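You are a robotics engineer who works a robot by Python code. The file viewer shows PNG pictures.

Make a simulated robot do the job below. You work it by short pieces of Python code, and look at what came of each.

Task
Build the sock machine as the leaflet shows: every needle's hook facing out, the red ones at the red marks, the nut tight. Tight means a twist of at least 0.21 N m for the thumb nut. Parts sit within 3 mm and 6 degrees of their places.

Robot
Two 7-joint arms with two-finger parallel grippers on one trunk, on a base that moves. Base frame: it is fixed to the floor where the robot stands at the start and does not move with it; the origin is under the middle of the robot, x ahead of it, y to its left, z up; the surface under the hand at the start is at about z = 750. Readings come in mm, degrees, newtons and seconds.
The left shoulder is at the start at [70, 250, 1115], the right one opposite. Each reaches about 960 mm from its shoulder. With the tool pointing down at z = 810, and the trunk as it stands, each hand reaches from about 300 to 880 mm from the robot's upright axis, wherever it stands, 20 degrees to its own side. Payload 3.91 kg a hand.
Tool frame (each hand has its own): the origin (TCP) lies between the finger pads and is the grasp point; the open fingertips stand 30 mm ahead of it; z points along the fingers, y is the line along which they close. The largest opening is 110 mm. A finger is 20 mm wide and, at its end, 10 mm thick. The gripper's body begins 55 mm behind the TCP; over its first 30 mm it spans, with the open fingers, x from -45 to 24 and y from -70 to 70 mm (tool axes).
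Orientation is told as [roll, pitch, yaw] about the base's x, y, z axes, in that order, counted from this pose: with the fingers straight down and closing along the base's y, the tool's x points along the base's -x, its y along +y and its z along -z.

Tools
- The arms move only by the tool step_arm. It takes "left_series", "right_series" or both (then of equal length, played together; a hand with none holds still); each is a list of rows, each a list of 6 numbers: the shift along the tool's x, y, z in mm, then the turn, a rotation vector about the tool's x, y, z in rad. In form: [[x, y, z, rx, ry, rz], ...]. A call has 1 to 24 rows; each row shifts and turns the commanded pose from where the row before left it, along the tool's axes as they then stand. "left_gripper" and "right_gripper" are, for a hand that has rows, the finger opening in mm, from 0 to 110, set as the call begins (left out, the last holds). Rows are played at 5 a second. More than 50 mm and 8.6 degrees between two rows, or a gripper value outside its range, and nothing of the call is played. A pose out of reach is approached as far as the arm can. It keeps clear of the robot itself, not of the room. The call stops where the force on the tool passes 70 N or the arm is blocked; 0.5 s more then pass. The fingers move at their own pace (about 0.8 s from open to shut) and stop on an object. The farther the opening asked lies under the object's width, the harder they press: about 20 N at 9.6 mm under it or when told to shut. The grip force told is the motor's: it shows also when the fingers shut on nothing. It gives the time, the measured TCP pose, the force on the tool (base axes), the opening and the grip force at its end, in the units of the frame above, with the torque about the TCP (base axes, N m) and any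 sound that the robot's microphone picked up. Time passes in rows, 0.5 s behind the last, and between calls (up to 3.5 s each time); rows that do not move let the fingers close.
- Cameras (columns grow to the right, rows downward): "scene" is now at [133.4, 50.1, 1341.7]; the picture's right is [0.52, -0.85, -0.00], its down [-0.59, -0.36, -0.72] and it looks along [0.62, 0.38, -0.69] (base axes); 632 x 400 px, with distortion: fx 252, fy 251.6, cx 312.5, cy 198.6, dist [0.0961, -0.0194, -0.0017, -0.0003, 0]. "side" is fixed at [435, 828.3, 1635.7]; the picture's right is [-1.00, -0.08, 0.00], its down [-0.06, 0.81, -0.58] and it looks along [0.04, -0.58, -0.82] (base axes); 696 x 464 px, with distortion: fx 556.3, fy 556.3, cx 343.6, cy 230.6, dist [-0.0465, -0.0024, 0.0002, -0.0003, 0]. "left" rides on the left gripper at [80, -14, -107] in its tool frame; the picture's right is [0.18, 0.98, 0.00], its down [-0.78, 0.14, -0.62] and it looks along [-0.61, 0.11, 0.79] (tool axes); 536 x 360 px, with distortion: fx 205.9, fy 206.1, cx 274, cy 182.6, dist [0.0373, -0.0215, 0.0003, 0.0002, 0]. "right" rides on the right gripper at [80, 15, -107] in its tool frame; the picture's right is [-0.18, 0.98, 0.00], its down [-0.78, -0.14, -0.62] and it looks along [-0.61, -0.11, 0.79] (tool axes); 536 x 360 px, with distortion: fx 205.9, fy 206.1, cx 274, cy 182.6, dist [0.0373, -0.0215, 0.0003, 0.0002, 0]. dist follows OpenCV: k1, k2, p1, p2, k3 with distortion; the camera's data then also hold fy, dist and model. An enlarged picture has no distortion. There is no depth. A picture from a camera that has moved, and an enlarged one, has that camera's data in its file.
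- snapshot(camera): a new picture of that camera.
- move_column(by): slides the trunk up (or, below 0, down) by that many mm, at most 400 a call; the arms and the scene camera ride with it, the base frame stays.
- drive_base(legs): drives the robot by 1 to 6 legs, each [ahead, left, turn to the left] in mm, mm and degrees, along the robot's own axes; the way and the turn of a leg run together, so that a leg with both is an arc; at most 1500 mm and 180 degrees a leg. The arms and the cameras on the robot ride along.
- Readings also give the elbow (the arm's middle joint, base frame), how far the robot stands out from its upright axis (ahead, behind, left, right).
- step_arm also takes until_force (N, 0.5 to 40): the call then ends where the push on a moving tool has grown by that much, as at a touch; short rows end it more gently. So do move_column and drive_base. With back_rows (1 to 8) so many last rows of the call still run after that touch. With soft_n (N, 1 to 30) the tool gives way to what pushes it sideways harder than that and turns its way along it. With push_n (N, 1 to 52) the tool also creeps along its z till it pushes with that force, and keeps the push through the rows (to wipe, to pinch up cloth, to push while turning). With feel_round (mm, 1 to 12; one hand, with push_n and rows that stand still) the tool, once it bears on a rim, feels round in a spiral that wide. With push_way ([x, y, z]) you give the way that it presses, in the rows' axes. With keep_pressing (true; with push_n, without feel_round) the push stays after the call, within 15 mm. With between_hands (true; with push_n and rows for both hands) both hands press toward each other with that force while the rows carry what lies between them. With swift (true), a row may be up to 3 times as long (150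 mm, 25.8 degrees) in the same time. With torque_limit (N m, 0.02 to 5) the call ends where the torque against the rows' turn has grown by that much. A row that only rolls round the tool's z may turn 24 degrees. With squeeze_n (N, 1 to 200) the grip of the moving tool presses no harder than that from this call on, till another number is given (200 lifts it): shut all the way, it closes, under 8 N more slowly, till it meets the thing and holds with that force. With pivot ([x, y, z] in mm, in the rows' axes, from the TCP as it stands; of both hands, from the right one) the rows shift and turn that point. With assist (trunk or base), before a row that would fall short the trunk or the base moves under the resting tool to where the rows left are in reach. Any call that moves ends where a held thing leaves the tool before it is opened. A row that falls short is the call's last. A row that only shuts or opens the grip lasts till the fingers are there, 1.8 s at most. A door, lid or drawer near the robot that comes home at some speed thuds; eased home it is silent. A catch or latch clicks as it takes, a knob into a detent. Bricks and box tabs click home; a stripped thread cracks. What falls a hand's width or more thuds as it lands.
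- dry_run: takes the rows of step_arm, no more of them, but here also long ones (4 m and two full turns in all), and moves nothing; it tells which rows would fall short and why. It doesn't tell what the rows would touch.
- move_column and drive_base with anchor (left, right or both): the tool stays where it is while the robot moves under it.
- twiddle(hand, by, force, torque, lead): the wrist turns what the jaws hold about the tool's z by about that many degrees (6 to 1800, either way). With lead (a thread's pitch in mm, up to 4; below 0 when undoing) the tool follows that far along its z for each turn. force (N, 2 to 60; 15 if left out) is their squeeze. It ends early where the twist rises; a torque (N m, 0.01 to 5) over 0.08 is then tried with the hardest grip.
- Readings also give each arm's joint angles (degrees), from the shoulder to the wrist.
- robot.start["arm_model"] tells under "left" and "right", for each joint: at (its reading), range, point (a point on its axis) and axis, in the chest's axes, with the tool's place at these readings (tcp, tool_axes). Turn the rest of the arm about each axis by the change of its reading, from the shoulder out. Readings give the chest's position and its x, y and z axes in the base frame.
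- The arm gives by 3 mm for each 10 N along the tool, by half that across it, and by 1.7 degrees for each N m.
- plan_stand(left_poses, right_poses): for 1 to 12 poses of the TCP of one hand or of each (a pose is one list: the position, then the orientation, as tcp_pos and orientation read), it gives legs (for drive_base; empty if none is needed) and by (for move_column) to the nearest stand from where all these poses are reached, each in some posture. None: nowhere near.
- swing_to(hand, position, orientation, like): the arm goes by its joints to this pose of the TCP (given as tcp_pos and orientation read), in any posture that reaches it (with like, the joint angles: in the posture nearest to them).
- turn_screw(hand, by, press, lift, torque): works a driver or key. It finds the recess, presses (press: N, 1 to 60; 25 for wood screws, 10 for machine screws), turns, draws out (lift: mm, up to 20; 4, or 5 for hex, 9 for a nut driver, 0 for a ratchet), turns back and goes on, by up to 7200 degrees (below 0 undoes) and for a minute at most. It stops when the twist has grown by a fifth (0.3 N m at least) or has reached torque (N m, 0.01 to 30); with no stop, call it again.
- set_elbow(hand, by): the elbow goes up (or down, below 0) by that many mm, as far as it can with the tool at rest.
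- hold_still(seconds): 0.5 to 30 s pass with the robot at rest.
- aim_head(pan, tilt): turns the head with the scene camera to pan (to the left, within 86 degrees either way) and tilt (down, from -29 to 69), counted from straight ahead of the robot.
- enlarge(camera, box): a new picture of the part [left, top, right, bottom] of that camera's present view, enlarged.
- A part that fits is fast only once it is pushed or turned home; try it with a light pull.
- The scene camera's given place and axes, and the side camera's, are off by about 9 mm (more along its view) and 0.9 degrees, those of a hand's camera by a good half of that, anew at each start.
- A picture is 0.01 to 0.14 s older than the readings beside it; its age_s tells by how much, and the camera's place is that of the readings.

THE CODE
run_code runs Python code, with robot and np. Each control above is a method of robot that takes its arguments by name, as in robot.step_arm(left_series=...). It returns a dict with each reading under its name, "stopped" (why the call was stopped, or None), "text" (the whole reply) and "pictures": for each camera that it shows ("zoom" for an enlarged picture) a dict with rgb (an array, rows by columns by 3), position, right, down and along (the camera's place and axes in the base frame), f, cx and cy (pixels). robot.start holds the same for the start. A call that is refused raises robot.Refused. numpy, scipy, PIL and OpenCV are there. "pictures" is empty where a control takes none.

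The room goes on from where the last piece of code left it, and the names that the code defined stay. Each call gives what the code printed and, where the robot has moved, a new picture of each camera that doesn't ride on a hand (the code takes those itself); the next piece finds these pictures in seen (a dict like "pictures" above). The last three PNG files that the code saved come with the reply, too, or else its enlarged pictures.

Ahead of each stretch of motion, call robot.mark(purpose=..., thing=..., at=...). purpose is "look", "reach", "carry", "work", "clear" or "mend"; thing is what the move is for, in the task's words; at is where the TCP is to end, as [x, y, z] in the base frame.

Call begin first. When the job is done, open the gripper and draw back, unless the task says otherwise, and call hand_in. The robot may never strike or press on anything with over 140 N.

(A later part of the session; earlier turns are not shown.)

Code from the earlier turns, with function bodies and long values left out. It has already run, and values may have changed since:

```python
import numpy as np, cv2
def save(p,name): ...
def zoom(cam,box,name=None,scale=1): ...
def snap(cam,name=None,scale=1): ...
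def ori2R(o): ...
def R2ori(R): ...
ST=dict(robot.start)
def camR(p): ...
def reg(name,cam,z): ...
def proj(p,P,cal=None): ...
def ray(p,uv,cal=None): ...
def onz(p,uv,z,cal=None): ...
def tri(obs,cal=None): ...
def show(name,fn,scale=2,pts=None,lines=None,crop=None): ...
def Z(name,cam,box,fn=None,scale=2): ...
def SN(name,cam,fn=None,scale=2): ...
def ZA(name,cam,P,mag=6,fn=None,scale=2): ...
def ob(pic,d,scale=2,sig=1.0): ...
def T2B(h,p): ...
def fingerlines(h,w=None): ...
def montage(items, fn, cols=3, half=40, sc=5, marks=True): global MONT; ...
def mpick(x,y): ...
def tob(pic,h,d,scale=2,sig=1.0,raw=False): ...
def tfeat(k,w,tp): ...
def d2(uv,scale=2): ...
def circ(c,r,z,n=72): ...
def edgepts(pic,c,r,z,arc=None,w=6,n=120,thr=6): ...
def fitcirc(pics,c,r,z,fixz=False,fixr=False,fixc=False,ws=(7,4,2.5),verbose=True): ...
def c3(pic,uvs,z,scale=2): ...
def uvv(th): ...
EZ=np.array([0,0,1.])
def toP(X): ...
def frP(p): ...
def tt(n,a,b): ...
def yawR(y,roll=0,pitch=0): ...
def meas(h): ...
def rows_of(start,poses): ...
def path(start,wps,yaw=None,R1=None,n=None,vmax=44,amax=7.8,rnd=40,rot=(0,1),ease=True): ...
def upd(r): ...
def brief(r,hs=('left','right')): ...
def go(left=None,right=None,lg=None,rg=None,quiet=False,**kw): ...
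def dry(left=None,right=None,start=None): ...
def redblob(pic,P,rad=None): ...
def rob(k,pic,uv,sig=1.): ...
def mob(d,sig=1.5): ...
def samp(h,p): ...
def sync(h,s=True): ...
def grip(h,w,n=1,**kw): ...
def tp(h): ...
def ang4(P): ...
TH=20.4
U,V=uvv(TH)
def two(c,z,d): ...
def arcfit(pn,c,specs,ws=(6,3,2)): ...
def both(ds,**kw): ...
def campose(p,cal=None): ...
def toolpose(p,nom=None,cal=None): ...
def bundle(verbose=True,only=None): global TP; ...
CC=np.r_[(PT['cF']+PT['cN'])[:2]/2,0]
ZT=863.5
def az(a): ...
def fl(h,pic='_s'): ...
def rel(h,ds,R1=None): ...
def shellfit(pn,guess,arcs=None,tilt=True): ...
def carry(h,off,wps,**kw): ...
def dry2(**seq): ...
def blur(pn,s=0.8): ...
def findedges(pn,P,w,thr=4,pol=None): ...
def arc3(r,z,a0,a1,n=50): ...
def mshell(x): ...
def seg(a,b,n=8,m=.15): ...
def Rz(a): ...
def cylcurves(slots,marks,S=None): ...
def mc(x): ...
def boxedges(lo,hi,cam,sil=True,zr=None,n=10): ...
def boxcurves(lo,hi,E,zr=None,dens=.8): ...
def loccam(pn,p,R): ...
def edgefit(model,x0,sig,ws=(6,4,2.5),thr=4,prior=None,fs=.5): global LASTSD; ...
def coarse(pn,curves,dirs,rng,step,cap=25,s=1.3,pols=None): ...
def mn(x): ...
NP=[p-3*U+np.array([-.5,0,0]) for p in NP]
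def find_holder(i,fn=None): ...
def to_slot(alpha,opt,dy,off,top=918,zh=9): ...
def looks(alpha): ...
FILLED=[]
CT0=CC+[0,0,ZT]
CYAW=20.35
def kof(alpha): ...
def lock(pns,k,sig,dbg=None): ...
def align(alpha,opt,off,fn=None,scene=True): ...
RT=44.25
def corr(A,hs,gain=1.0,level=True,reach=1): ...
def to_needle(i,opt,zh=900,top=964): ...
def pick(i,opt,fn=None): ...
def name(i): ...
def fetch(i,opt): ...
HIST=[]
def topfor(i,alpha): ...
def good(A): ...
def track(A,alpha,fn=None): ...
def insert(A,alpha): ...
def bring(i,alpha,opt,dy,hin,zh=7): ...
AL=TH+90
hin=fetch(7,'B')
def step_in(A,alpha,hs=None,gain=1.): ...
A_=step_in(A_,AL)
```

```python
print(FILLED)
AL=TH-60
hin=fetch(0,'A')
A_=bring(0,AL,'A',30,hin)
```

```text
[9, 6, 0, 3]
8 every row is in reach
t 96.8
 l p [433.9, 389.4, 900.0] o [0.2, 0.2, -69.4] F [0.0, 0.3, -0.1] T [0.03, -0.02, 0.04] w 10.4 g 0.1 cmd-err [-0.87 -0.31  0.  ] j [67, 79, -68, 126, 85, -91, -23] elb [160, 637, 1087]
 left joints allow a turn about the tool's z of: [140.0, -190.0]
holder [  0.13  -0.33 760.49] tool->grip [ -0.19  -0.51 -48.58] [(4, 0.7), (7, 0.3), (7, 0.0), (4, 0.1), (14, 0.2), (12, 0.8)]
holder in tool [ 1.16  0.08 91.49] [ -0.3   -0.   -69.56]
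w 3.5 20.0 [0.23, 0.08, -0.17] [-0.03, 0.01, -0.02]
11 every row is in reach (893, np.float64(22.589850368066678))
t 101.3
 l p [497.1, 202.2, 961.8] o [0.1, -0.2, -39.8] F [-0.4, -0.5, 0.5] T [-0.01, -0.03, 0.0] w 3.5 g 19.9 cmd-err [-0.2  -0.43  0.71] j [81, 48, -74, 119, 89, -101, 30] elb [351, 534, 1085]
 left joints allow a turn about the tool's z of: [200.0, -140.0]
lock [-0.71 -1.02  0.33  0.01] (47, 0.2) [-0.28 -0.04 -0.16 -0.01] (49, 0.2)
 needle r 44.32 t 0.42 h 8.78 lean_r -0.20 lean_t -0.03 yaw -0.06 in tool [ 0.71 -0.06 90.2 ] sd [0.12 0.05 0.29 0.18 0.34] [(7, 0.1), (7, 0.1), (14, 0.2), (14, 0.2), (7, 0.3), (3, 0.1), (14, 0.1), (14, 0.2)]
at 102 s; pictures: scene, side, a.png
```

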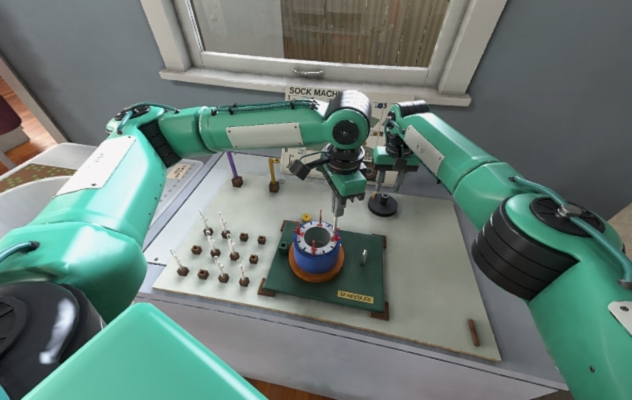

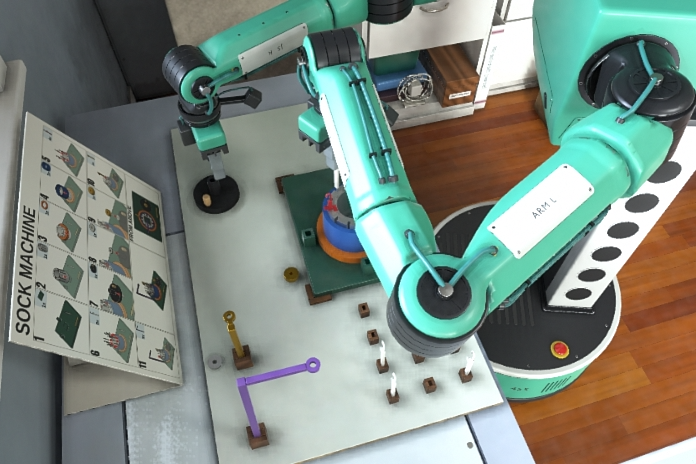

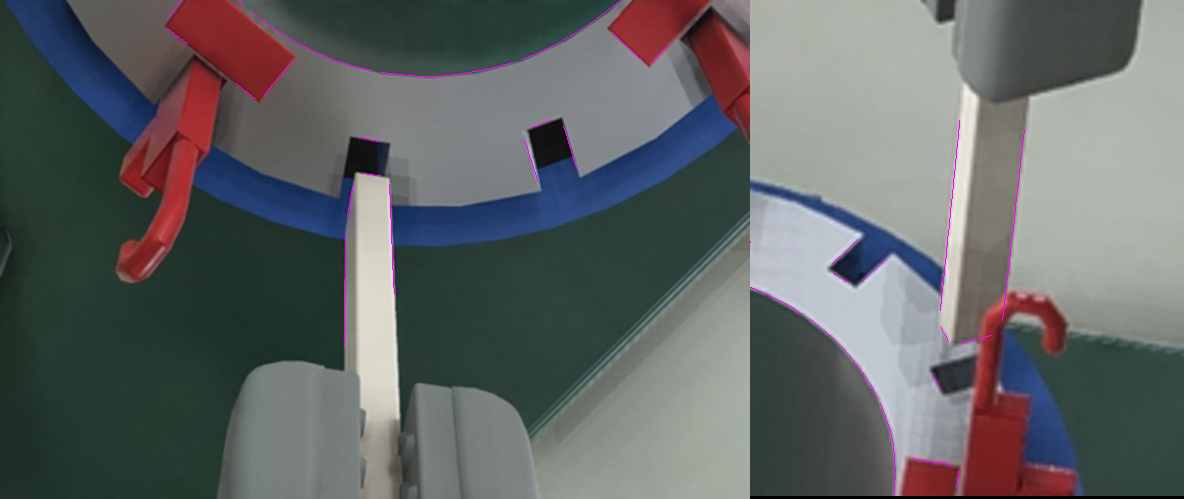

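```python
def insert(A,alpha):
    h=A['h']; pre=[x for x in(6.5,4,1.8) if x<h-1.2] or [min(h-.7,1.5)]
    r=go(left=corr(A,pre+[-1.2,-6,-12,-30,-49,-53,-55.5],level=False),until_force=4,quiet=True)
    t,Rt=sync('left'); ZA('Ib','left',CT0+10*az(alpha),mag=2.2); xh,_,q=lock(['Ib'],kof(alpha),[3,3,1.5,.5])
    depth=ZT+xh[2]-(t+Rt@A['off'])[2]; print('depth %.1f'%depth,q,r['left_wrist_force'])
    if depth>52.3: FILLED.append(kof(alpha))
    return depth
def seat(A,alpha):
    if np.hypot(A['t'],(A['r']-RT)*.6)>.7 or np.hypot(A['lean_r'],A['lean_t'])>1.: A=step_in(A,alpha)
    assert good(A)
    dp=insert(A,alpha); assert dp>52.3
seat(A_,AL)
AL=TH-30
hin=fetch(5,'A')
A_=bring(5,AL,'A',60,hin)
```

```text
t 106.0 STOP stopped in row 10 (left hand): the force on the tool changed by as much as was asked; the commanded pose now lies on the row's line, as far along as the tool got
 l p [497.3, 201.5, 899.3] o [0.1, -0.2, -39.8] F [-0.4, 0.1, 1.9] T [0.0, -0.01, -0.01] w 3.5 g 20.3 cmd-err [ 1.28 -0.32  0.78] j [75, 48, -77, 119, 82, -96, 29] elb [344, 533, 1051]
 left joints allow a turn about the tool's z of: [200.0, -140.0]
 stopped in row 10 (left hand): the force on the tool changed by as much as was asked; the commanded pose now lies on the row's line, as far along as the tool got
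depth 53.3 (42, 0.1) [-0.4, 0.1, 1.9]
11 every row is in reach
t 108.9
 l p [358.4, 414.1, 898.2] o [-0.3, 0.1, -69.8] F [0.2, -0.4, -0.1] T [0.01, -0.03, 0.03] w 10.2 g 0.0 cmd-err [-0.74 -2.54 -1.8 ] j [66, 92, -72, 135, 86, -85, -26] elb [76, 652, 1123]
 left joints allow a turn about the tool's z of: [140.0, -190.0]
holder [ -0.28  -1.05 760.51] tool->grip [ -1.06   2.3  -46.41] [(7, 0.7), (7, 0.5), (7, 0.0), (4, 0.1), (14, 0.1), (12, 0.5)]
holder in tool [ 0.04 -2.07 92.39] [  0.06   0.02 -69.84]
w 3.7 20.0 [-0.99, -0.49, 0.58] [-0.06, 0.07, 0.02]
13 every row is in reach (920, np.float64(13.818561863483964))
t 113.6
 l p [505.8, 222.8, 962.3] o [-0.2, -0.2, -9.8] F [-0.5, 0.3, -0.8] T [0.03, 0.0, -0.03] w 3.7 g 20.1 cmd-err [-0.19 -1.42  0.31] j [82, 51, -76, 118, 89, -99, 56] elb [334, 551, 1093]
 left joints allow a turn about the tool's z of: [220.0, -110.0]
lock [-0.97 -1.54  0.12 -1.05] (42, 0.2) [-0.31 -0.59 -0.15 -0.85] (47, 0.2)
 needle r 45.09 t 2.10 h 8.45 lean_r -0.20 lean_t 0.46 yaw 0.76 in tool [-0.36 -0.09 91.6 ] sd [0.16 0.06 0.36 0.2  0.54] [(7, 0.1), (7, 0.1), (14, 0.3), (14, 0.2), (6, 0.2), (6, 0.3), (14, 0.1), (14, 0.1)]
at 114 s; pictures: scene, side, a.png
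```

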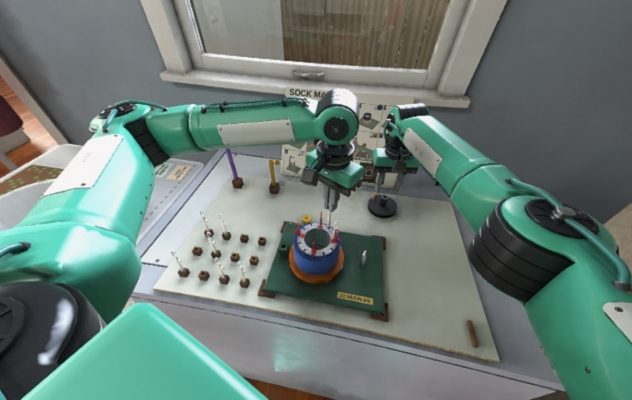

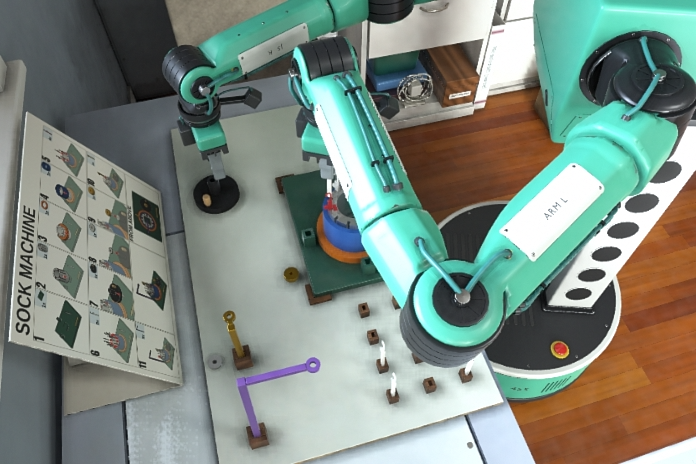

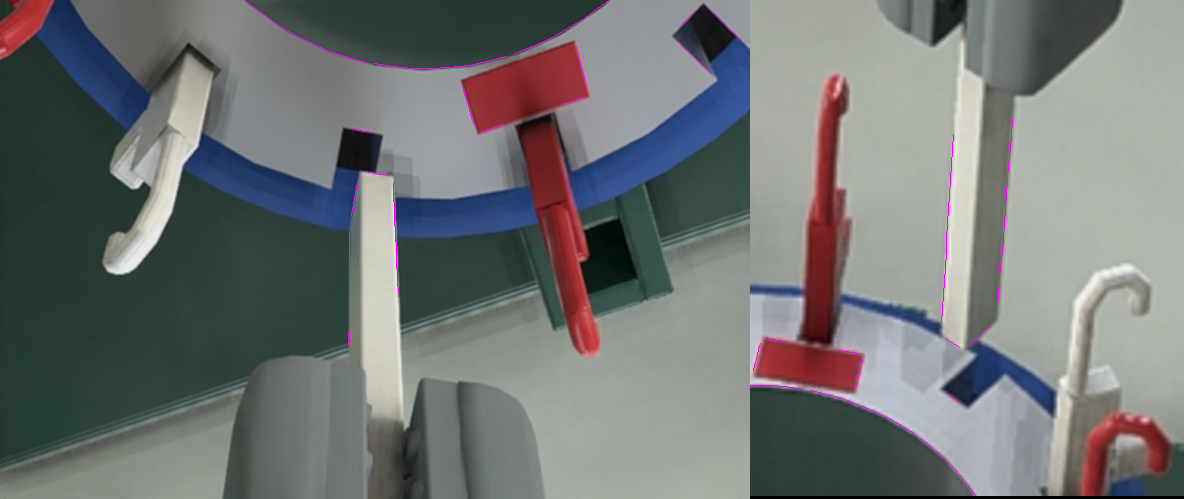

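```python
_lock=lock
def lock(pns,k,sig,dbg=None): return _lock(pns,k,list(sig[:3])+[1.2])
seat(A_,AL)
print(ST['chest position'],ST['right_tcp_pos'],ST['right_joint angles'],ST['right_wrist_force'])
ZA('Is2','scene',CC+[0,0,ZT],mag=6,fn='b.png'); x,_,q=lock(['Is2'],None,[2,2,.3,1]); print(x,q)
```

```text
track r 44.67 t 0.48 h 2.38 (42, 0.2)
  asked [-0.84 -2.1  -5.85] got [-0.42 -1.62 -6.07] extra (base) [ 0.5   0.41 -0.22]
t 119.1 STOP stopped in row 8 (left hand): the force on the tool changed by as much as was asked; the commanded pose now lies on the row's line, as far along as the tool got
 l p [503.8, 222.0, 899.9] o [0.5, -0.4, -10.3] F [2.3, -1.1, 0.9] T [0.0, -0.1, 0.0] w 3.7 g 20.2 cmd-err [-0.63 -0.11  0.93] j [76, 51, -78, 118, 82, -95, 56] elb [332, 545, 1064]
 left joints allow a turn about the tool's z of: [220.0, -120.0]
 stopped in row 8 (left hand): the force on the tool changed by as much as was asked; the commanded pose now lies on the row's line, as far along as the tool got
depth 53.1 (40, 0.1) [2.3, -1.1, 0.9]
[6.1, 2.0, 1125.0] [729.0, 152.1, 877.3] [85.4, -23.4, -90.9, 16.6, -92.4, 85.8, -167.5] [0.6, 0.1, 0.1]
[-0.32 -0.67 -0.11 -0.97] (46, 0.1)
at 119 s; pictures: scene, side, a.png, b.png
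```

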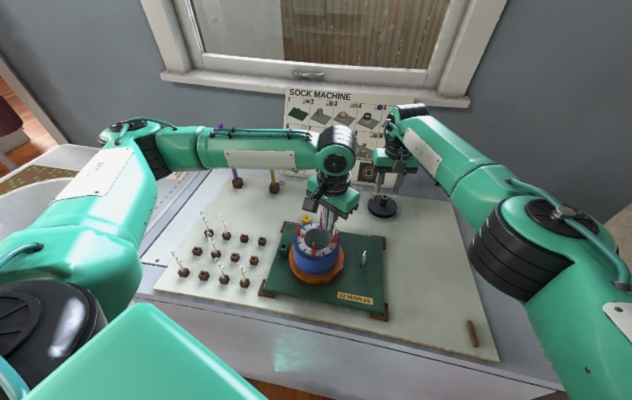

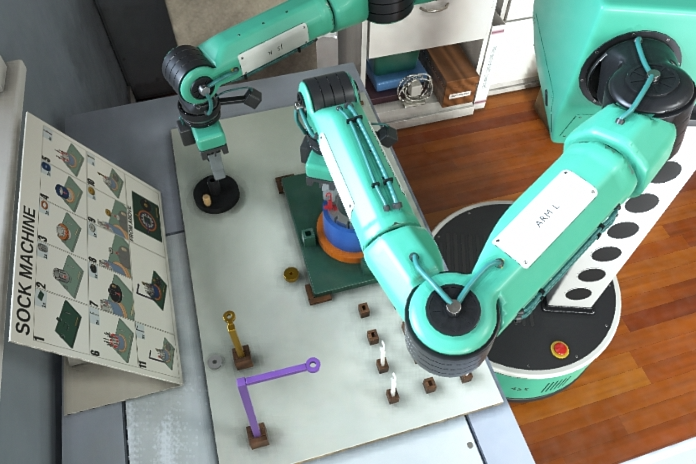

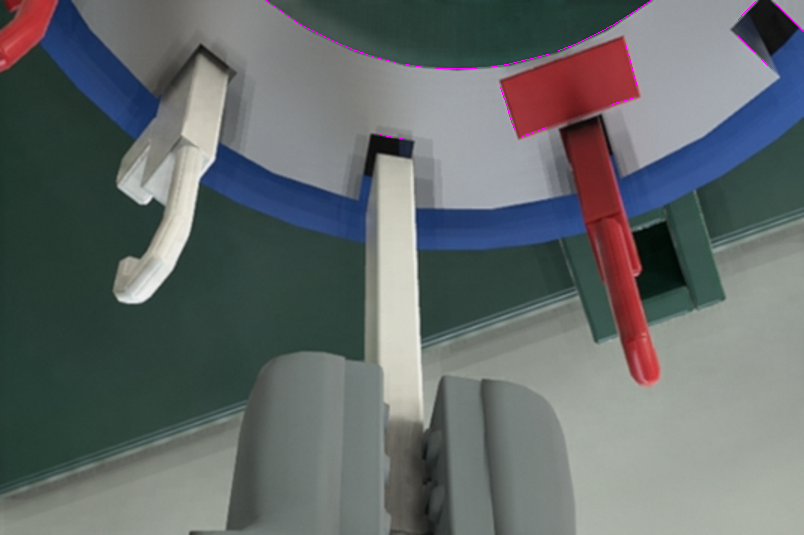

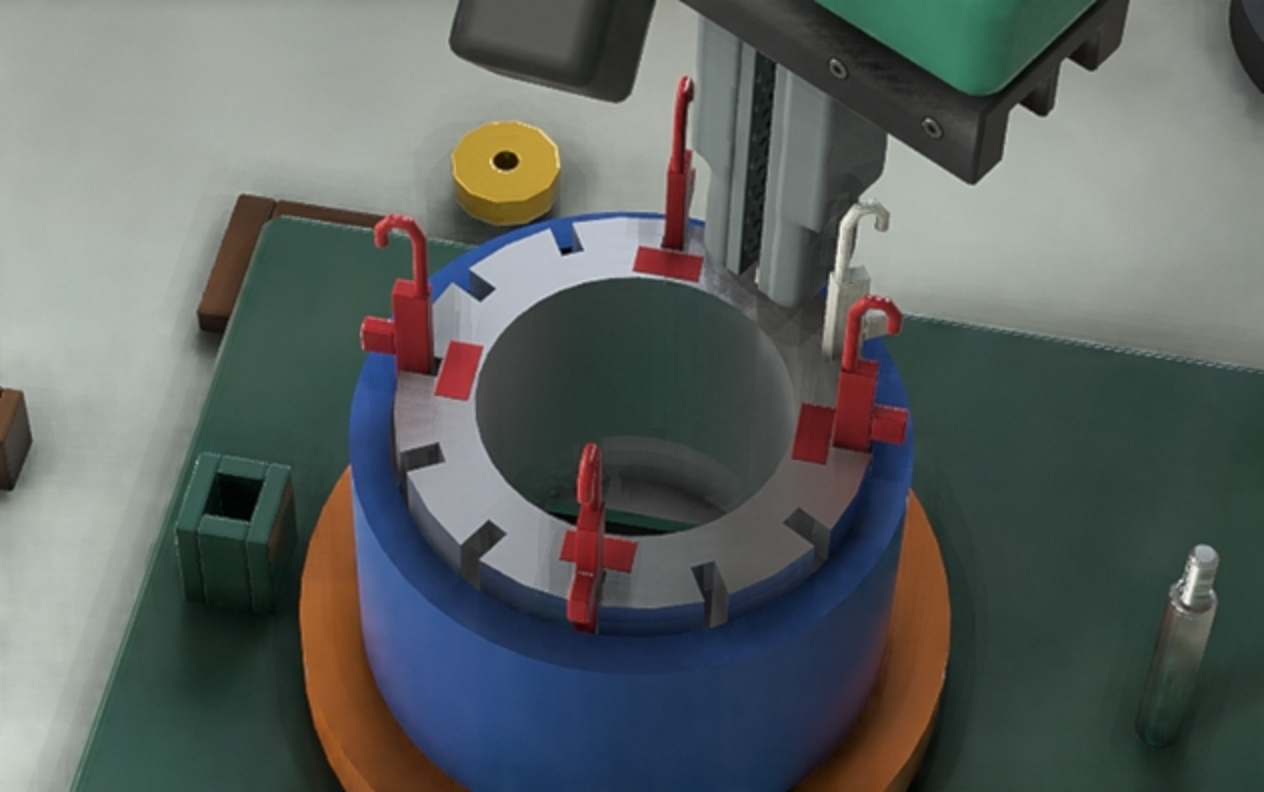

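```python
def to_needle(i,opt,zh=900,top=968):
    t,Rt=sync('left'); g=NP[i]+0.8*U+[0,0,zh]; y0=R2ori(Rt)[2]; y1=TH-90 if opt=='A' else TH+90
    if y0>120: y0-=360
    first=[(t+[0,0,z],Rt) for z in(0,8,26,46)]; s=first[-1]
    L1=top-s[0][2]; L2=np.linalg.norm((g-t)[:2]); L=L1+L2+top-zh
    return first+path(s,[np.r_[t[:2],top],np.r_[g[:2],top],g],R1=yawR(y1),yaw=y1-y0,rnd=[20,45],rot=((L1-8)/L,(L-22)/L),amax=8.2)
def fetch(i,opt):
    pl=to_needle(i,opt); d=dry2(left=pl); print(len(pl),d); assert d=='every row is in reach'
    robot.mark(purpose='reach',thing=name(i),at=[float(NP[i][0]),float(NP[i][1]),851])
    r=go(left=pl,lg=8); assert not r['stopped']
    upd(robot.hold_still(seconds=.5))
    ZA('Is2','scene',CC+[0,0,ZT],mag=6,fn='b.png'); x,_,q=lock(['Is2'],None,[2,2,.3,1]); print('cylinder',x,q)
    return pick(i,opt)
CT0=CT0+[-.05,-.6,0]; CYAW-=.95; CC=np.r_[CT0[:2],0]
AL=TH+60-.9
hin=fetch(2,'A')
A_=bring(2,AL,'A',150,hin)
```

```text
14 every row is in reach
t 122.6
 l p [399.4, 488.0, 900.5] o [-0.3, 0.3, -69.4] F [0.3, -0.3, 0.1] T [0.0, 0.03, -0.01] w 8.7 g 0.0 cmd-err [0.6  1.56 0.5 ] j [68, 93, -74, 123, 88, -84, -40] elb [68, 651, 1133]
 left joints allow a turn about the tool's z of: [130.0, -210.0]
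cylinder [-0.1   0.07 -0.15 -0.09] (46, 0.2)
holder [  0.28   1.98 760.39] tool->grip [ -1.04  -1.09 -48.17] [(3, 0.9), (7, 0.2), (7, 0.1), (4, 0.2), (14, 0.2), (14, 0.6)]
holder in tool [ 0.47  0.41 91.83] [ -0.2   -0.16 -69.9 ]
w 3.6 19.9 [-0.37, -0.11, 0.21] [-0.02, 0.07, 0.01]
23 every row is in reach (893, np.float64(22.957271972946867))
t 130.0
 l p [472.6, 274.1, 959.3] o [0.2, 0.2, 79.6] F [0.3, -0.2, 1.0] T [0.02, -0.01, 0.02] w 3.6 g 19.5 cmd-err [ 2.22 -0.93 -2.13] j [77, 60, -69, 124, 90, -102, 143] elb [288, 584, 1074]
 left joints allow a turn about the tool's z of: [310.0, -30.0]
lock [-2.11 -0.01 -1.37 -0.05] (44, 0.2) [-0.26  0.03 -0.13 -0.08] (44, 0.1)
 needle r 43.12 t -1.77 h 7.16 lean_r 0.72 lean_t 0.00 yaw 0.27 in tool [ 0.2  -0.04 90.38] sd [0.13 0.05 0.29 0.15 0.36] [(6, 0.1), (7, 0.1), (14, 0.1), (14, 0.1), (4, 0.3), (6, 0.2), (13, 0.1), (14, 0.2)]
at 131 s; pictures: scene, side, b.png, a.png
```

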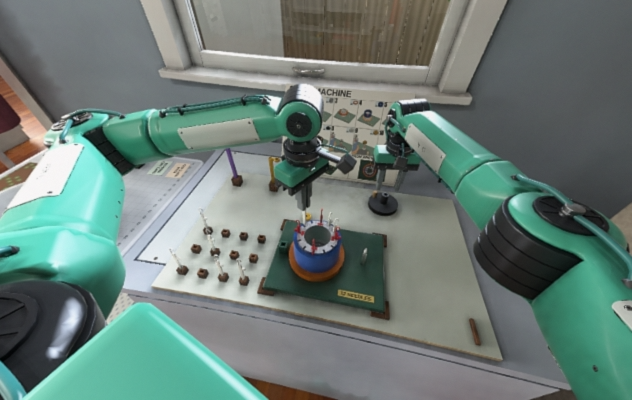

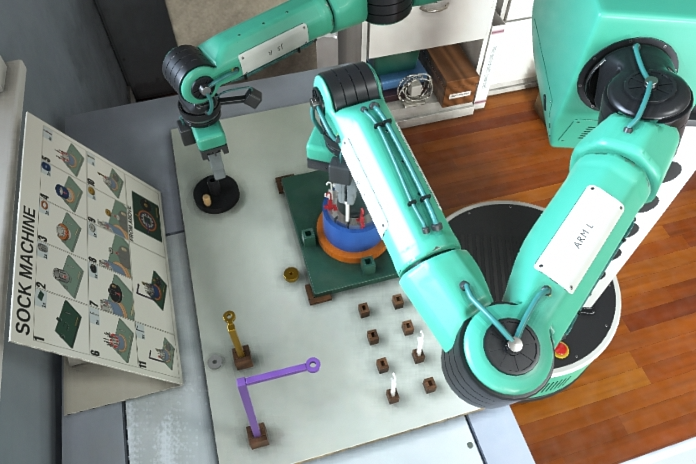

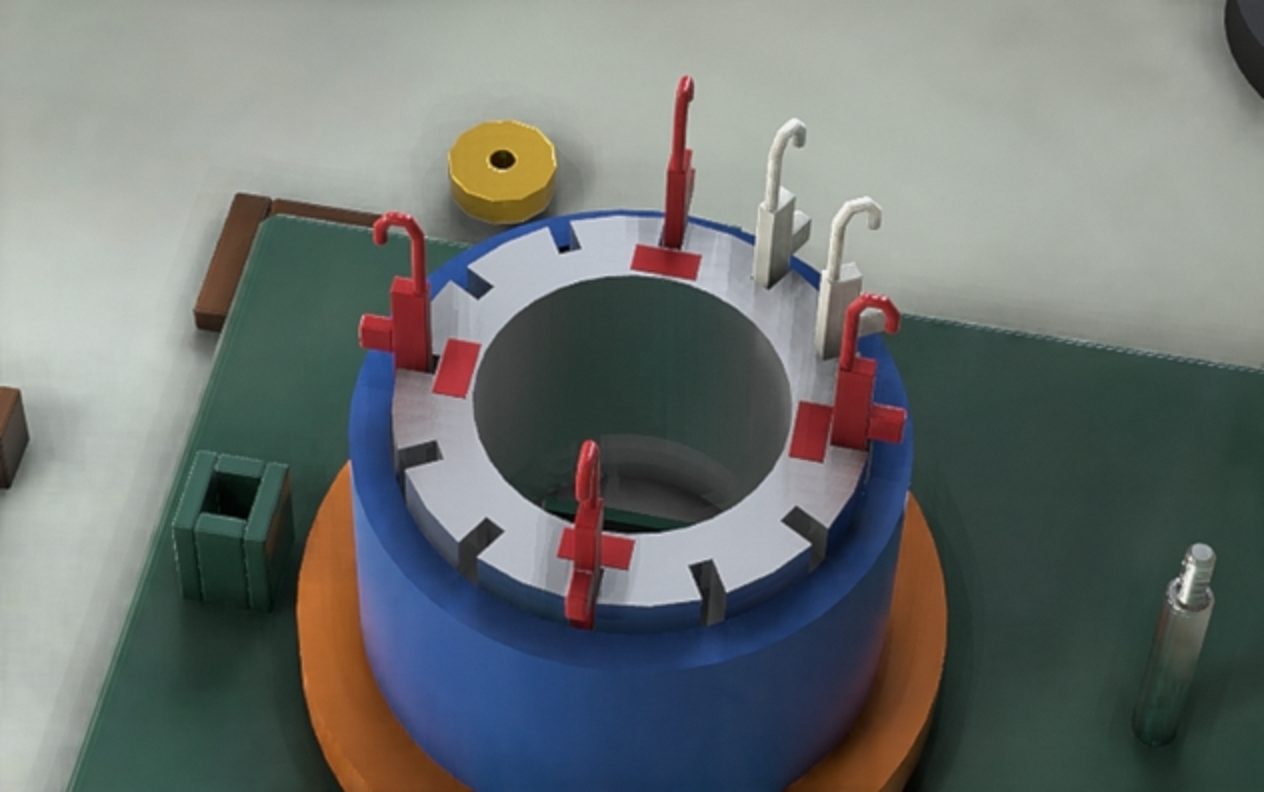

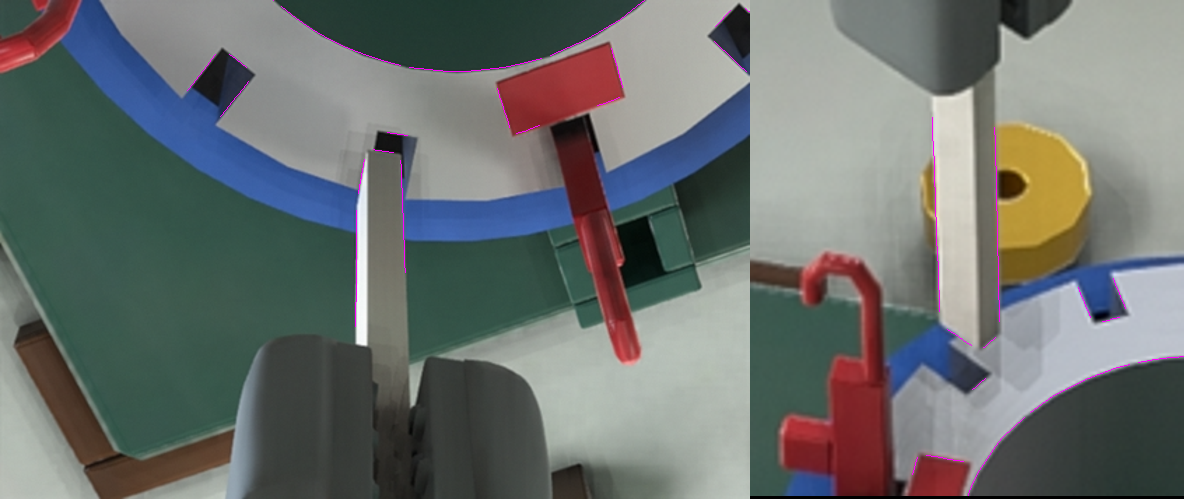

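```python
seat(A_,AL)
AL=TH+120-.9
hin=fetch(3,'B')
A_=bring(3,AL,'B',-150,hin)
```

```text
track r 44.42 t 0.01 h 3.49 (44, 0.2)
  asked [ 1.13  1.77 -4.56] got [ 1.3   1.78 -3.67] extra (base) [0.02 0.17 0.89]
t 135.4 STOP stopped in row 8 (left hand): the force on the tool changed by as much as was asked; the commanded pose now lies on the row's line, as far along as the tool got
 l p [469.6, 275.2, 899.5] o [0.0, -0.4, 79.6] F [-0.2, -0.3, 0.8] T [0.0, -0.05, 0.01] w 3.6 g 20.1 cmd-err [-0.01  0.83  1.87] j [71, 60, -72, 124, 82, -96, 142] elb [277, 587, 1055]
 left joints allow a turn about the tool's z of: [310.0, -30.0]
 stopped in row 8 (left hand): the force on the tool changed by as much as was asked; the commanded pose now lies on the row's line, as far along as the tool got
depth 53.5 (37, 0.1) [-0.2, -0.3, 0.8]
14 every row is in reach
t 138.8
 l p [379.0, 535.7, 900.6] o [-0.2, -0.2, 110.4] F [0.7, -0.6, -1.1] T [-0.02, 0.01, 0.04] w 8.4 g 0.0 cmd-err [-1.84  0.99  0.6 ] j [66, 100, -73, 121, 89, -82, 132] elb [27, 646, 1140]
 left joints allow a turn about the tool's z of: [300.0, -40.0]
cylinder [-0.7   0.41 -0.17  1.14] (43, 0.2)
holder [ -1.46   2.43 760.35] tool->grip [ -0.34   1.56 -49.5 ] [(7, 0.5), (0, -1), (3, 0.1), (7, 0.0), (14, 0.2), (11, 0.3)]
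holder in tool [-1.12  0.73 92.55] [ -0.18  -0.19 110.33]
w 3.4 20.4 [-0.29, -0.15, 0.19] [-0.03, 0.05, 0.04]
25 every row is in reach (920, np.float64(19.874910602029306))
t 147.0
 l p [427.7, 261.3, 963.8] o [-0.2, 0.0, -40.4] F [0.2, -0.1, 0.6] T [-0.01, 0.01, 0.03] w 3.4 g 19.8 cmd-err [0.02 0.79 1.65] j [78, 61, -70, 131, 92, -101, 29] elb [277, 592, 1085]
 left joints allow a turn about the tool's z of: [200.0, -140.0]
lock [-1.37 -0.5  -0.58  0.93] (46, 0.2) [-0.71  0.34 -0.14  1.14] (41, 0.2)
 needle r 45.03 t -1.76 h 9.20 lean_r 0.08 lean_t -0.12 yaw -0.82 in tool [-0.68  0.1  91.03] sd [0.1  0.05 0.23 0.17 0.28] [(7, 0.1), (7, 0.1), (14, 0.1), (14, 0.2), (7, 0.0), (7, 0.8), (13, 0.1), (14, 0.2)]
at 148 s; pictures: scene, side, b.png, a.png
```

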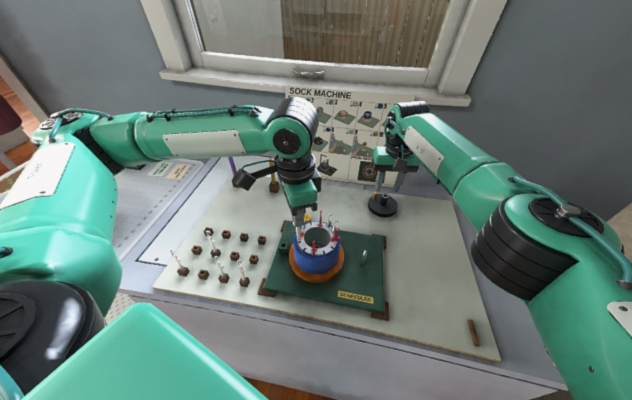

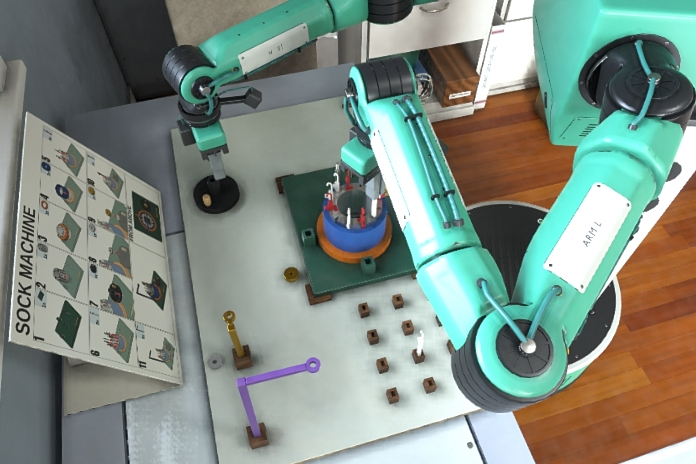

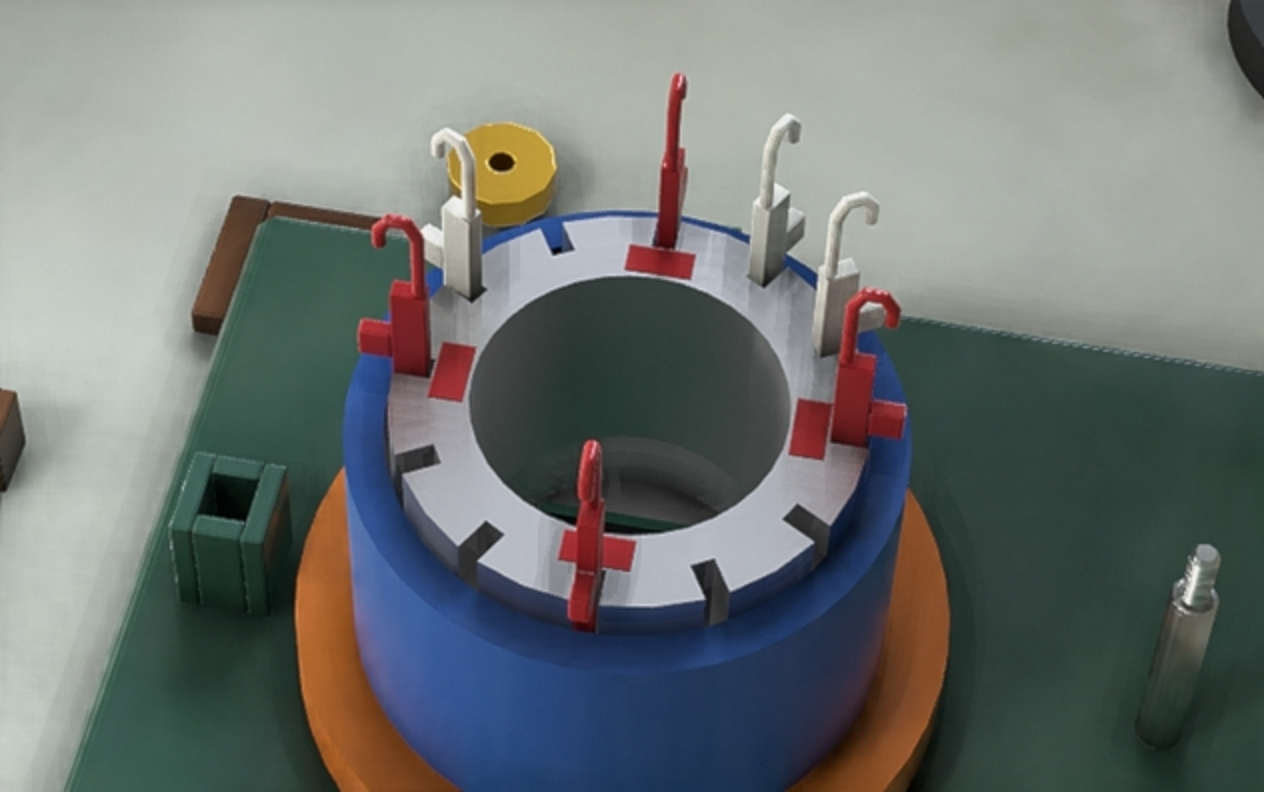

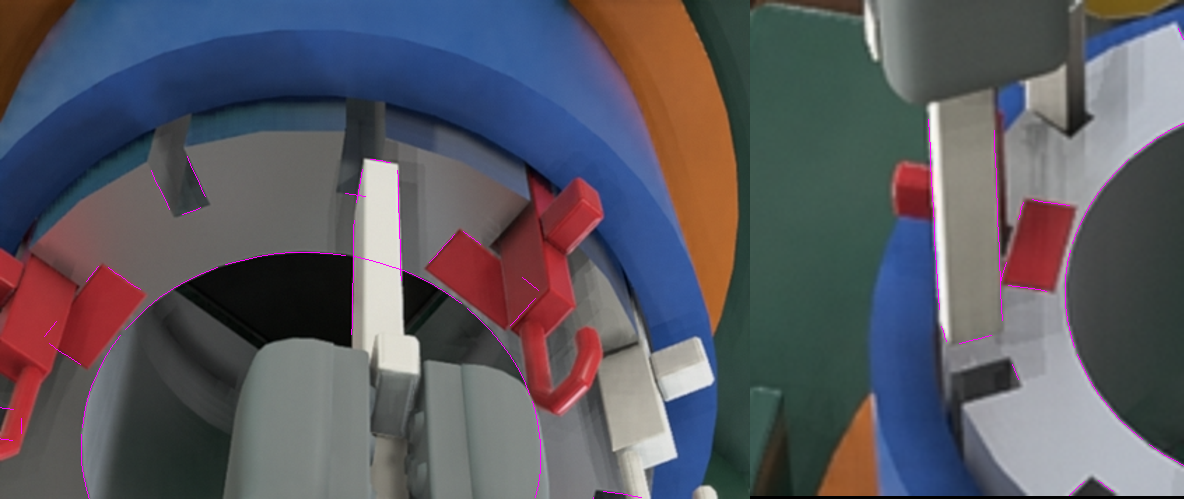

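```python
seat(A_,AL)
def recentre():
    global CT0,CYAW,CC
    ZA('Is2','scene',CC+[0,0,ZT],mag=6,fn='b.png'); x,_,q=lock(['Is2'],None,[2,2,.3,1]); print('cylinder',x,q)
    CT0=CT0+[x[0]+.25,x[1]+.04,0]; CYAW+=x[3]; CC=np.r_[CT0[:2],0]; print(CC,CYAW)
def fetch(i,opt):
    pl=to_needle(i,opt); d=dry2(left=pl); print(len(pl),d); assert d=='every row is in reach'
    robot.mark(purpose='reach',thing=name(i),at=[float(NP[i][0]),float(NP[i][1]),851])
    r=go(left=pl,lg=7.5); assert not r['stopped']
    upd(robot.hold_still(seconds=.5)); recentre()
    return pick(i,opt)
hin=fetch(6,'A'); AL=CYAW+30
A_=bring(6,AL,'A',120,hin)
```

```text
track r 43.88 t -1.01 h 2.32 (43, 0.2)
  asked [-0.78  1.76 -6.6 ] got [-1.15  0.75 -6.88] extra (base) [ 0.94  0.52 -0.28]
Traceback (most recent call last):
  File "code71", line 2, in <module>
    seat(A_,AL)
    ~~~~^^^^^^^
  File "code67", line 11, in seat
    assert good(A)
           ~~~~^^^
AssertionError
at 149 s; pictures: scene, side, a.png
```

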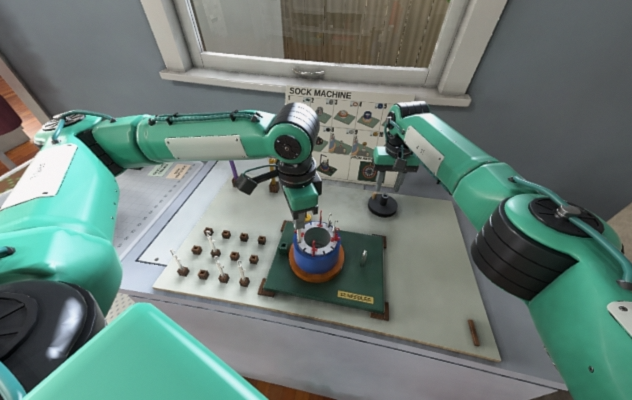

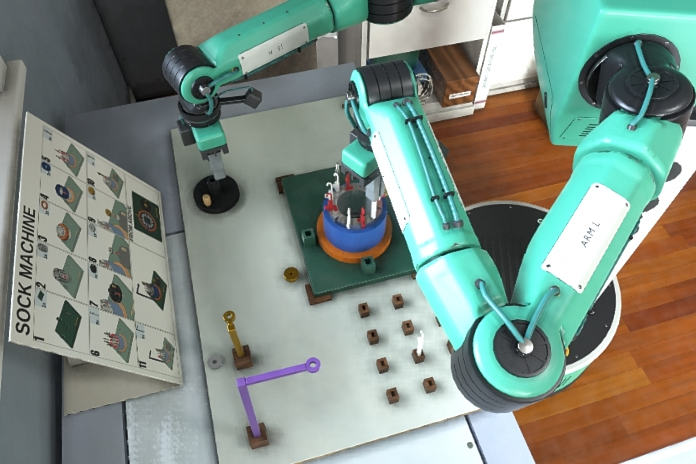

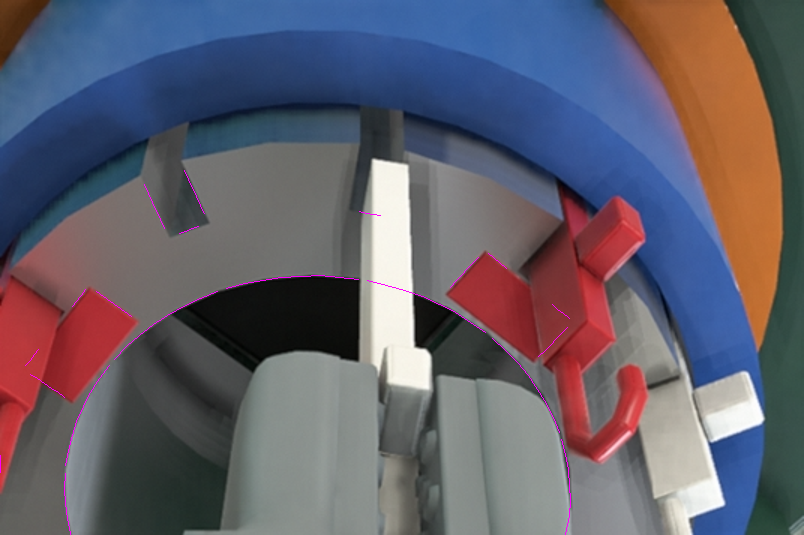

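```python
def step_in(A,alpha,hs=None,gain=1.):
    hs=hs or [(A['h']+2.8)/2,2.8]
    r=go(left=corr(A,hs,gain=gain),quiet=True); assert not r['stopped']
    upd(robot.hold_still(seconds=.5)); B=track(A,alpha,'a.png'); B.update(axis=EZ.copy(),yaw=0,lean_r=0,lean_t=0)
    c=np.array([gain*(RT-A['r']),-gain*A['t'],hs[-1]-A['h']]); a=np.array([B[q]-A[q] for q in 'rth'])
    print('  asked',c,'got',a,'extra (base)',A['Ra']@(a-c)); HIST.append((alpha,A['h'],c,a,A['Ra']@(a-c)))
    return B
def seat(A,alpha):
    if np.hypot(A['t'],(A['r']-RT)*.6)>.7 or np.hypot(A['lean_r'],A['lean_t'])>1.: A=step_in(A,alpha,None if A['h']>4 else [A['h']-.5])
    if not good(A) and A['h']>1.5: A=step_in(A,alpha,[A['h']-.5])
    assert good(A)
    dp=insert(A,alpha); assert dp>52.3
A_=track(A_,AL); A_.update(axis=EZ.copy(),yaw=0,lean_r=0,lean_t=0)
seat(A_,AL)
def recentre():
    global CT0,CYAW,CC
    ZA('Is2','scene',CC+[0,0,ZT],mag=6,fn='b.png'); x,_,q=lock(['Is2'],None,[2,2,.3,1]); print('cylinder',x,q)
    CT0=CT0+[x[0]+.25,x[1]+.04,0]; CYAW+=x[3]; CC=np.r_[CT0[:2],0]; print(CC,CYAW)
def fetch(i,opt):
    pl=to_needle(i,opt); d=dry2(left=pl); print(len(pl),d); assert d=='every row is in reach'
    robot.mark(purpose='reach',thing=name(i),at=[float(NP[i][0]),float(NP[i][1]),851])
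    r=go(left=pl,lg=7.5); assert not r['stopped']
    upd(robot.hold_still(seconds=.5)); recentre()
    return pick(i,opt)
hin=fetch(6,'A'); AL=CYAW+30
A_=bring(6,AL,'A',120,hin)
```

```text
track r 43.86 t -1.01 h 2.28 (43, 0.2)
 track r 44.48 t -0.56 h 1.41 (41, 0.2)
  asked [ 0.39  1.01 -0.5 ] got [ 0.62  0.44 -0.87] extra (base) [ 0.19  0.58 -0.37]
t 153.5 STOP stopped in row 8 (left hand): the force on the tool changed by as much as was asked; the commanded pose now lies on the row's line, as far along as the tool got
 l p [426.7, 259.4, 901.1] o [0.1, -0.2, -39.9] F [-0.2, -0.1, 0.1] T [0.0, 0.01, 0.01] w 3.4 g 19.9 cmd-err [-0.12  0.44  1.94] j [71, 62, -74, 132, 83, -95, 29] elb [268, 595, 1060]
 left joints allow a turn about the tool's z of: [200.0, -140.0]
 stopped in row 8 (left hand): the force on the tool changed by as much as was asked; the commanded pose now lies on the row's line, as far along as the tool got
depth 53.9 (23, 0.2) [-0.2, -0.1, 0.1]
13 every row is in reach
t 156.8
 l p [343.2, 464.8, 898.9] o [-0.5, 0.1, -69.5] F [-1.1, 0.9, 0.5] T [0.01, 0.0, 0.0] w 6.9 g 0.0 cmd-err [ 2.05 -0.2  -1.1 ] j [68, 100, -76, 133, 88, -82, -36] elb [23, 646, 1146]
 left joints allow a turn about the tool's z of: [130.0, -200.0]
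cylinder [-0.    0.45 -0.14  0.44] (40, 0.2)
[462.47 231.5    0.  ] 19.83598033560323
holder [ -0.95   0.23 760.48] tool->grip [ -1.48   1.82 -49.35] [(7, 1.5), (7, 0.4), (7, 0.1), (4, 0.5), (14, 0.1), (14, 1.0)]
holder in tool [ 0.09 -1.03 90.19] [ -0.01   0.22 -69.53]
w 3.6 19.7 [-0.17, -0.34, -0.29] [-0.07, 0.03, 0.01]
21 every row is in reach (920, np.float64(9.742791030886305))
t 163.8
 l p [490.1, 266.9, 959.6] o [-0.2, -0.3, 49.5] F [-0.4, 0.4, -0.1] T [-0.01, 0.01, -0.02] w 3.6 g 20.0 cmd-err [-1.    1.48 -0.19] j [81, 58, -72, 121, 90, -101, 112] elb [298, 579, 1080]
 left joints allow a turn about the tool's z of: [280.0, -60.0]
lock [-0.39 -0.19  0.41  0.08] (33, 0.2) [-0.38 -0.12 -0.13  0.01] (38, 0.2)
 needle r 43.54 t 2.28 h 6.50 lean_r -0.41 lean_t -0.08 yaw -0.26 in tool [ 0.08 -0.1  89.87] sd [0.17 0.05 0.33 0.15 0.52] [(7, 0.1), (6, 0.3), (14, 0.3), (14, 0.2), (6, 0.3), (7, 0.2), (14, 0.2), (14, 0.4)]
at 165 s; pictures: scene, side, b.png, a.png
```

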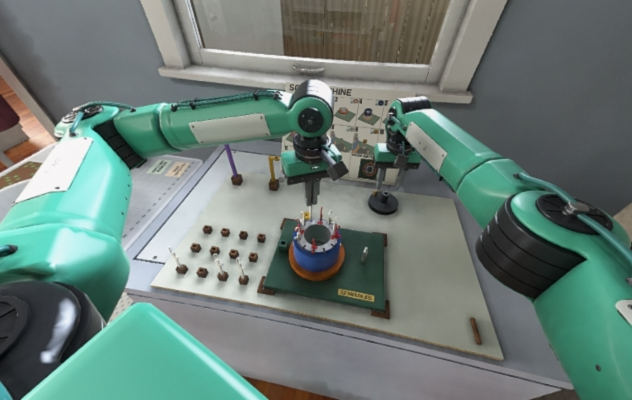

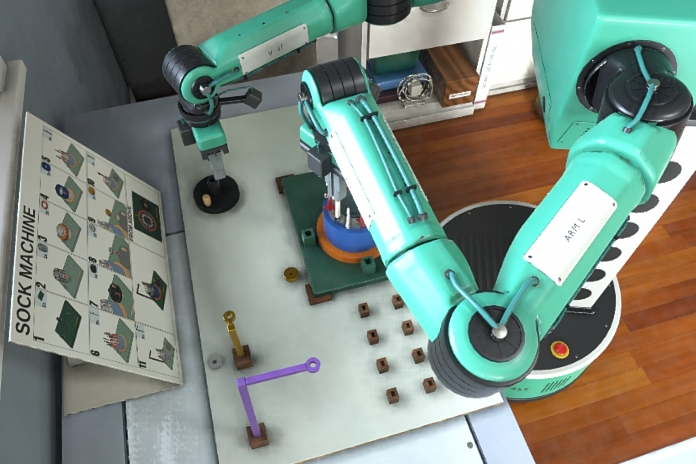

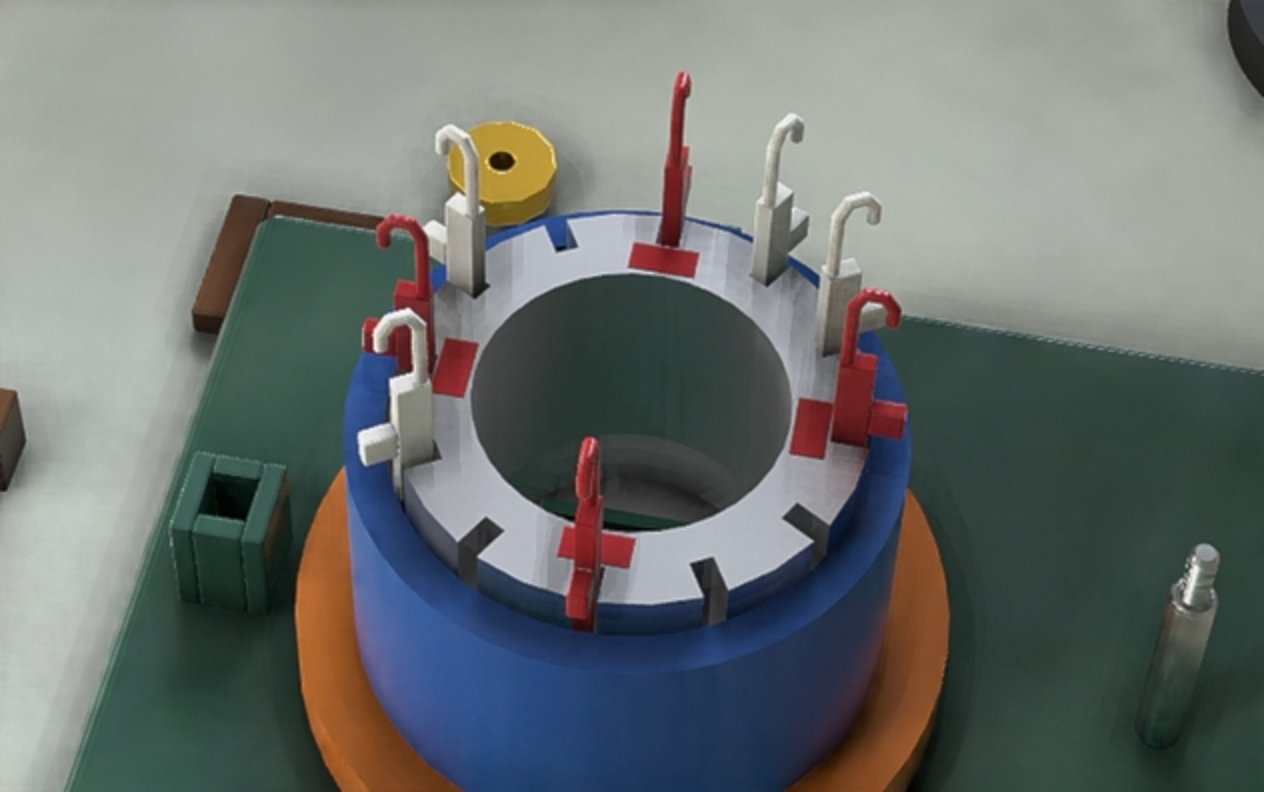

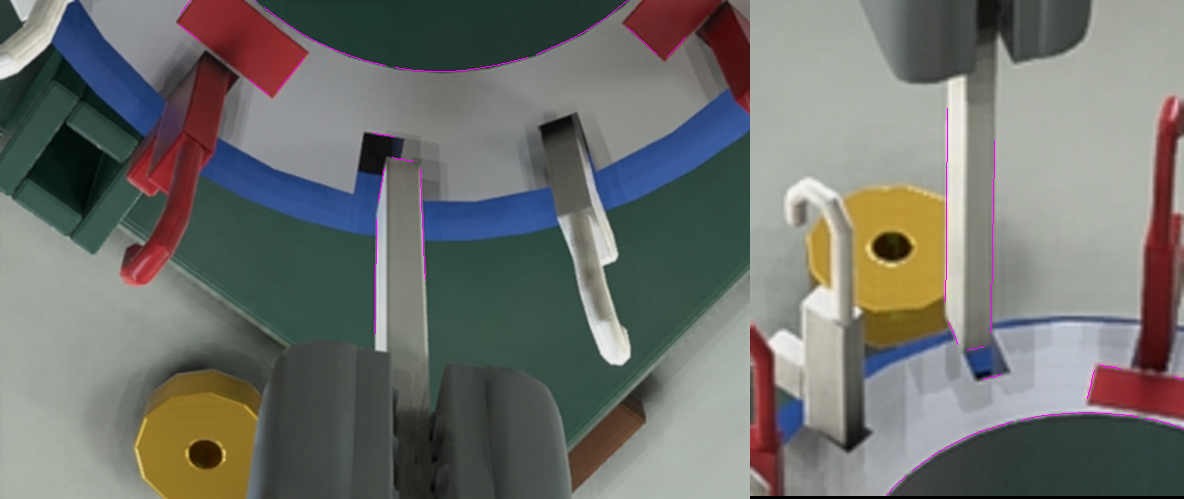

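```python
seat(A_,AL)
hin=fetch(11,'B'); AL=CYAW+150
A_=bring(11,AL,'B',-120,hin)
```

```text
track r 43.70 t -0.95 h 3.23 (33, 0.2)
  asked [ 0.71 -2.28 -3.7 ] got [ 0.16 -3.23 -3.27] extra (base) [ 0.37 -1.03  0.43]
 track r 43.20 t -0.46 h 3.11 (35, 0.2)
  asked [ 0.55  0.95 -0.5 ] got [-0.5   0.49 -0.12] extra (base) [-0.33 -1.1   0.38]
Traceback (most recent call last):
  File "code73", line 2, in <module>
    seat(A_,AL)
    ~~~~^^^^^^^
  File "code72", line 12, in seat
    assert good(A)
           ~~~~^^^
AssertionError
at 167 s; pictures: scene, side, a.png
```

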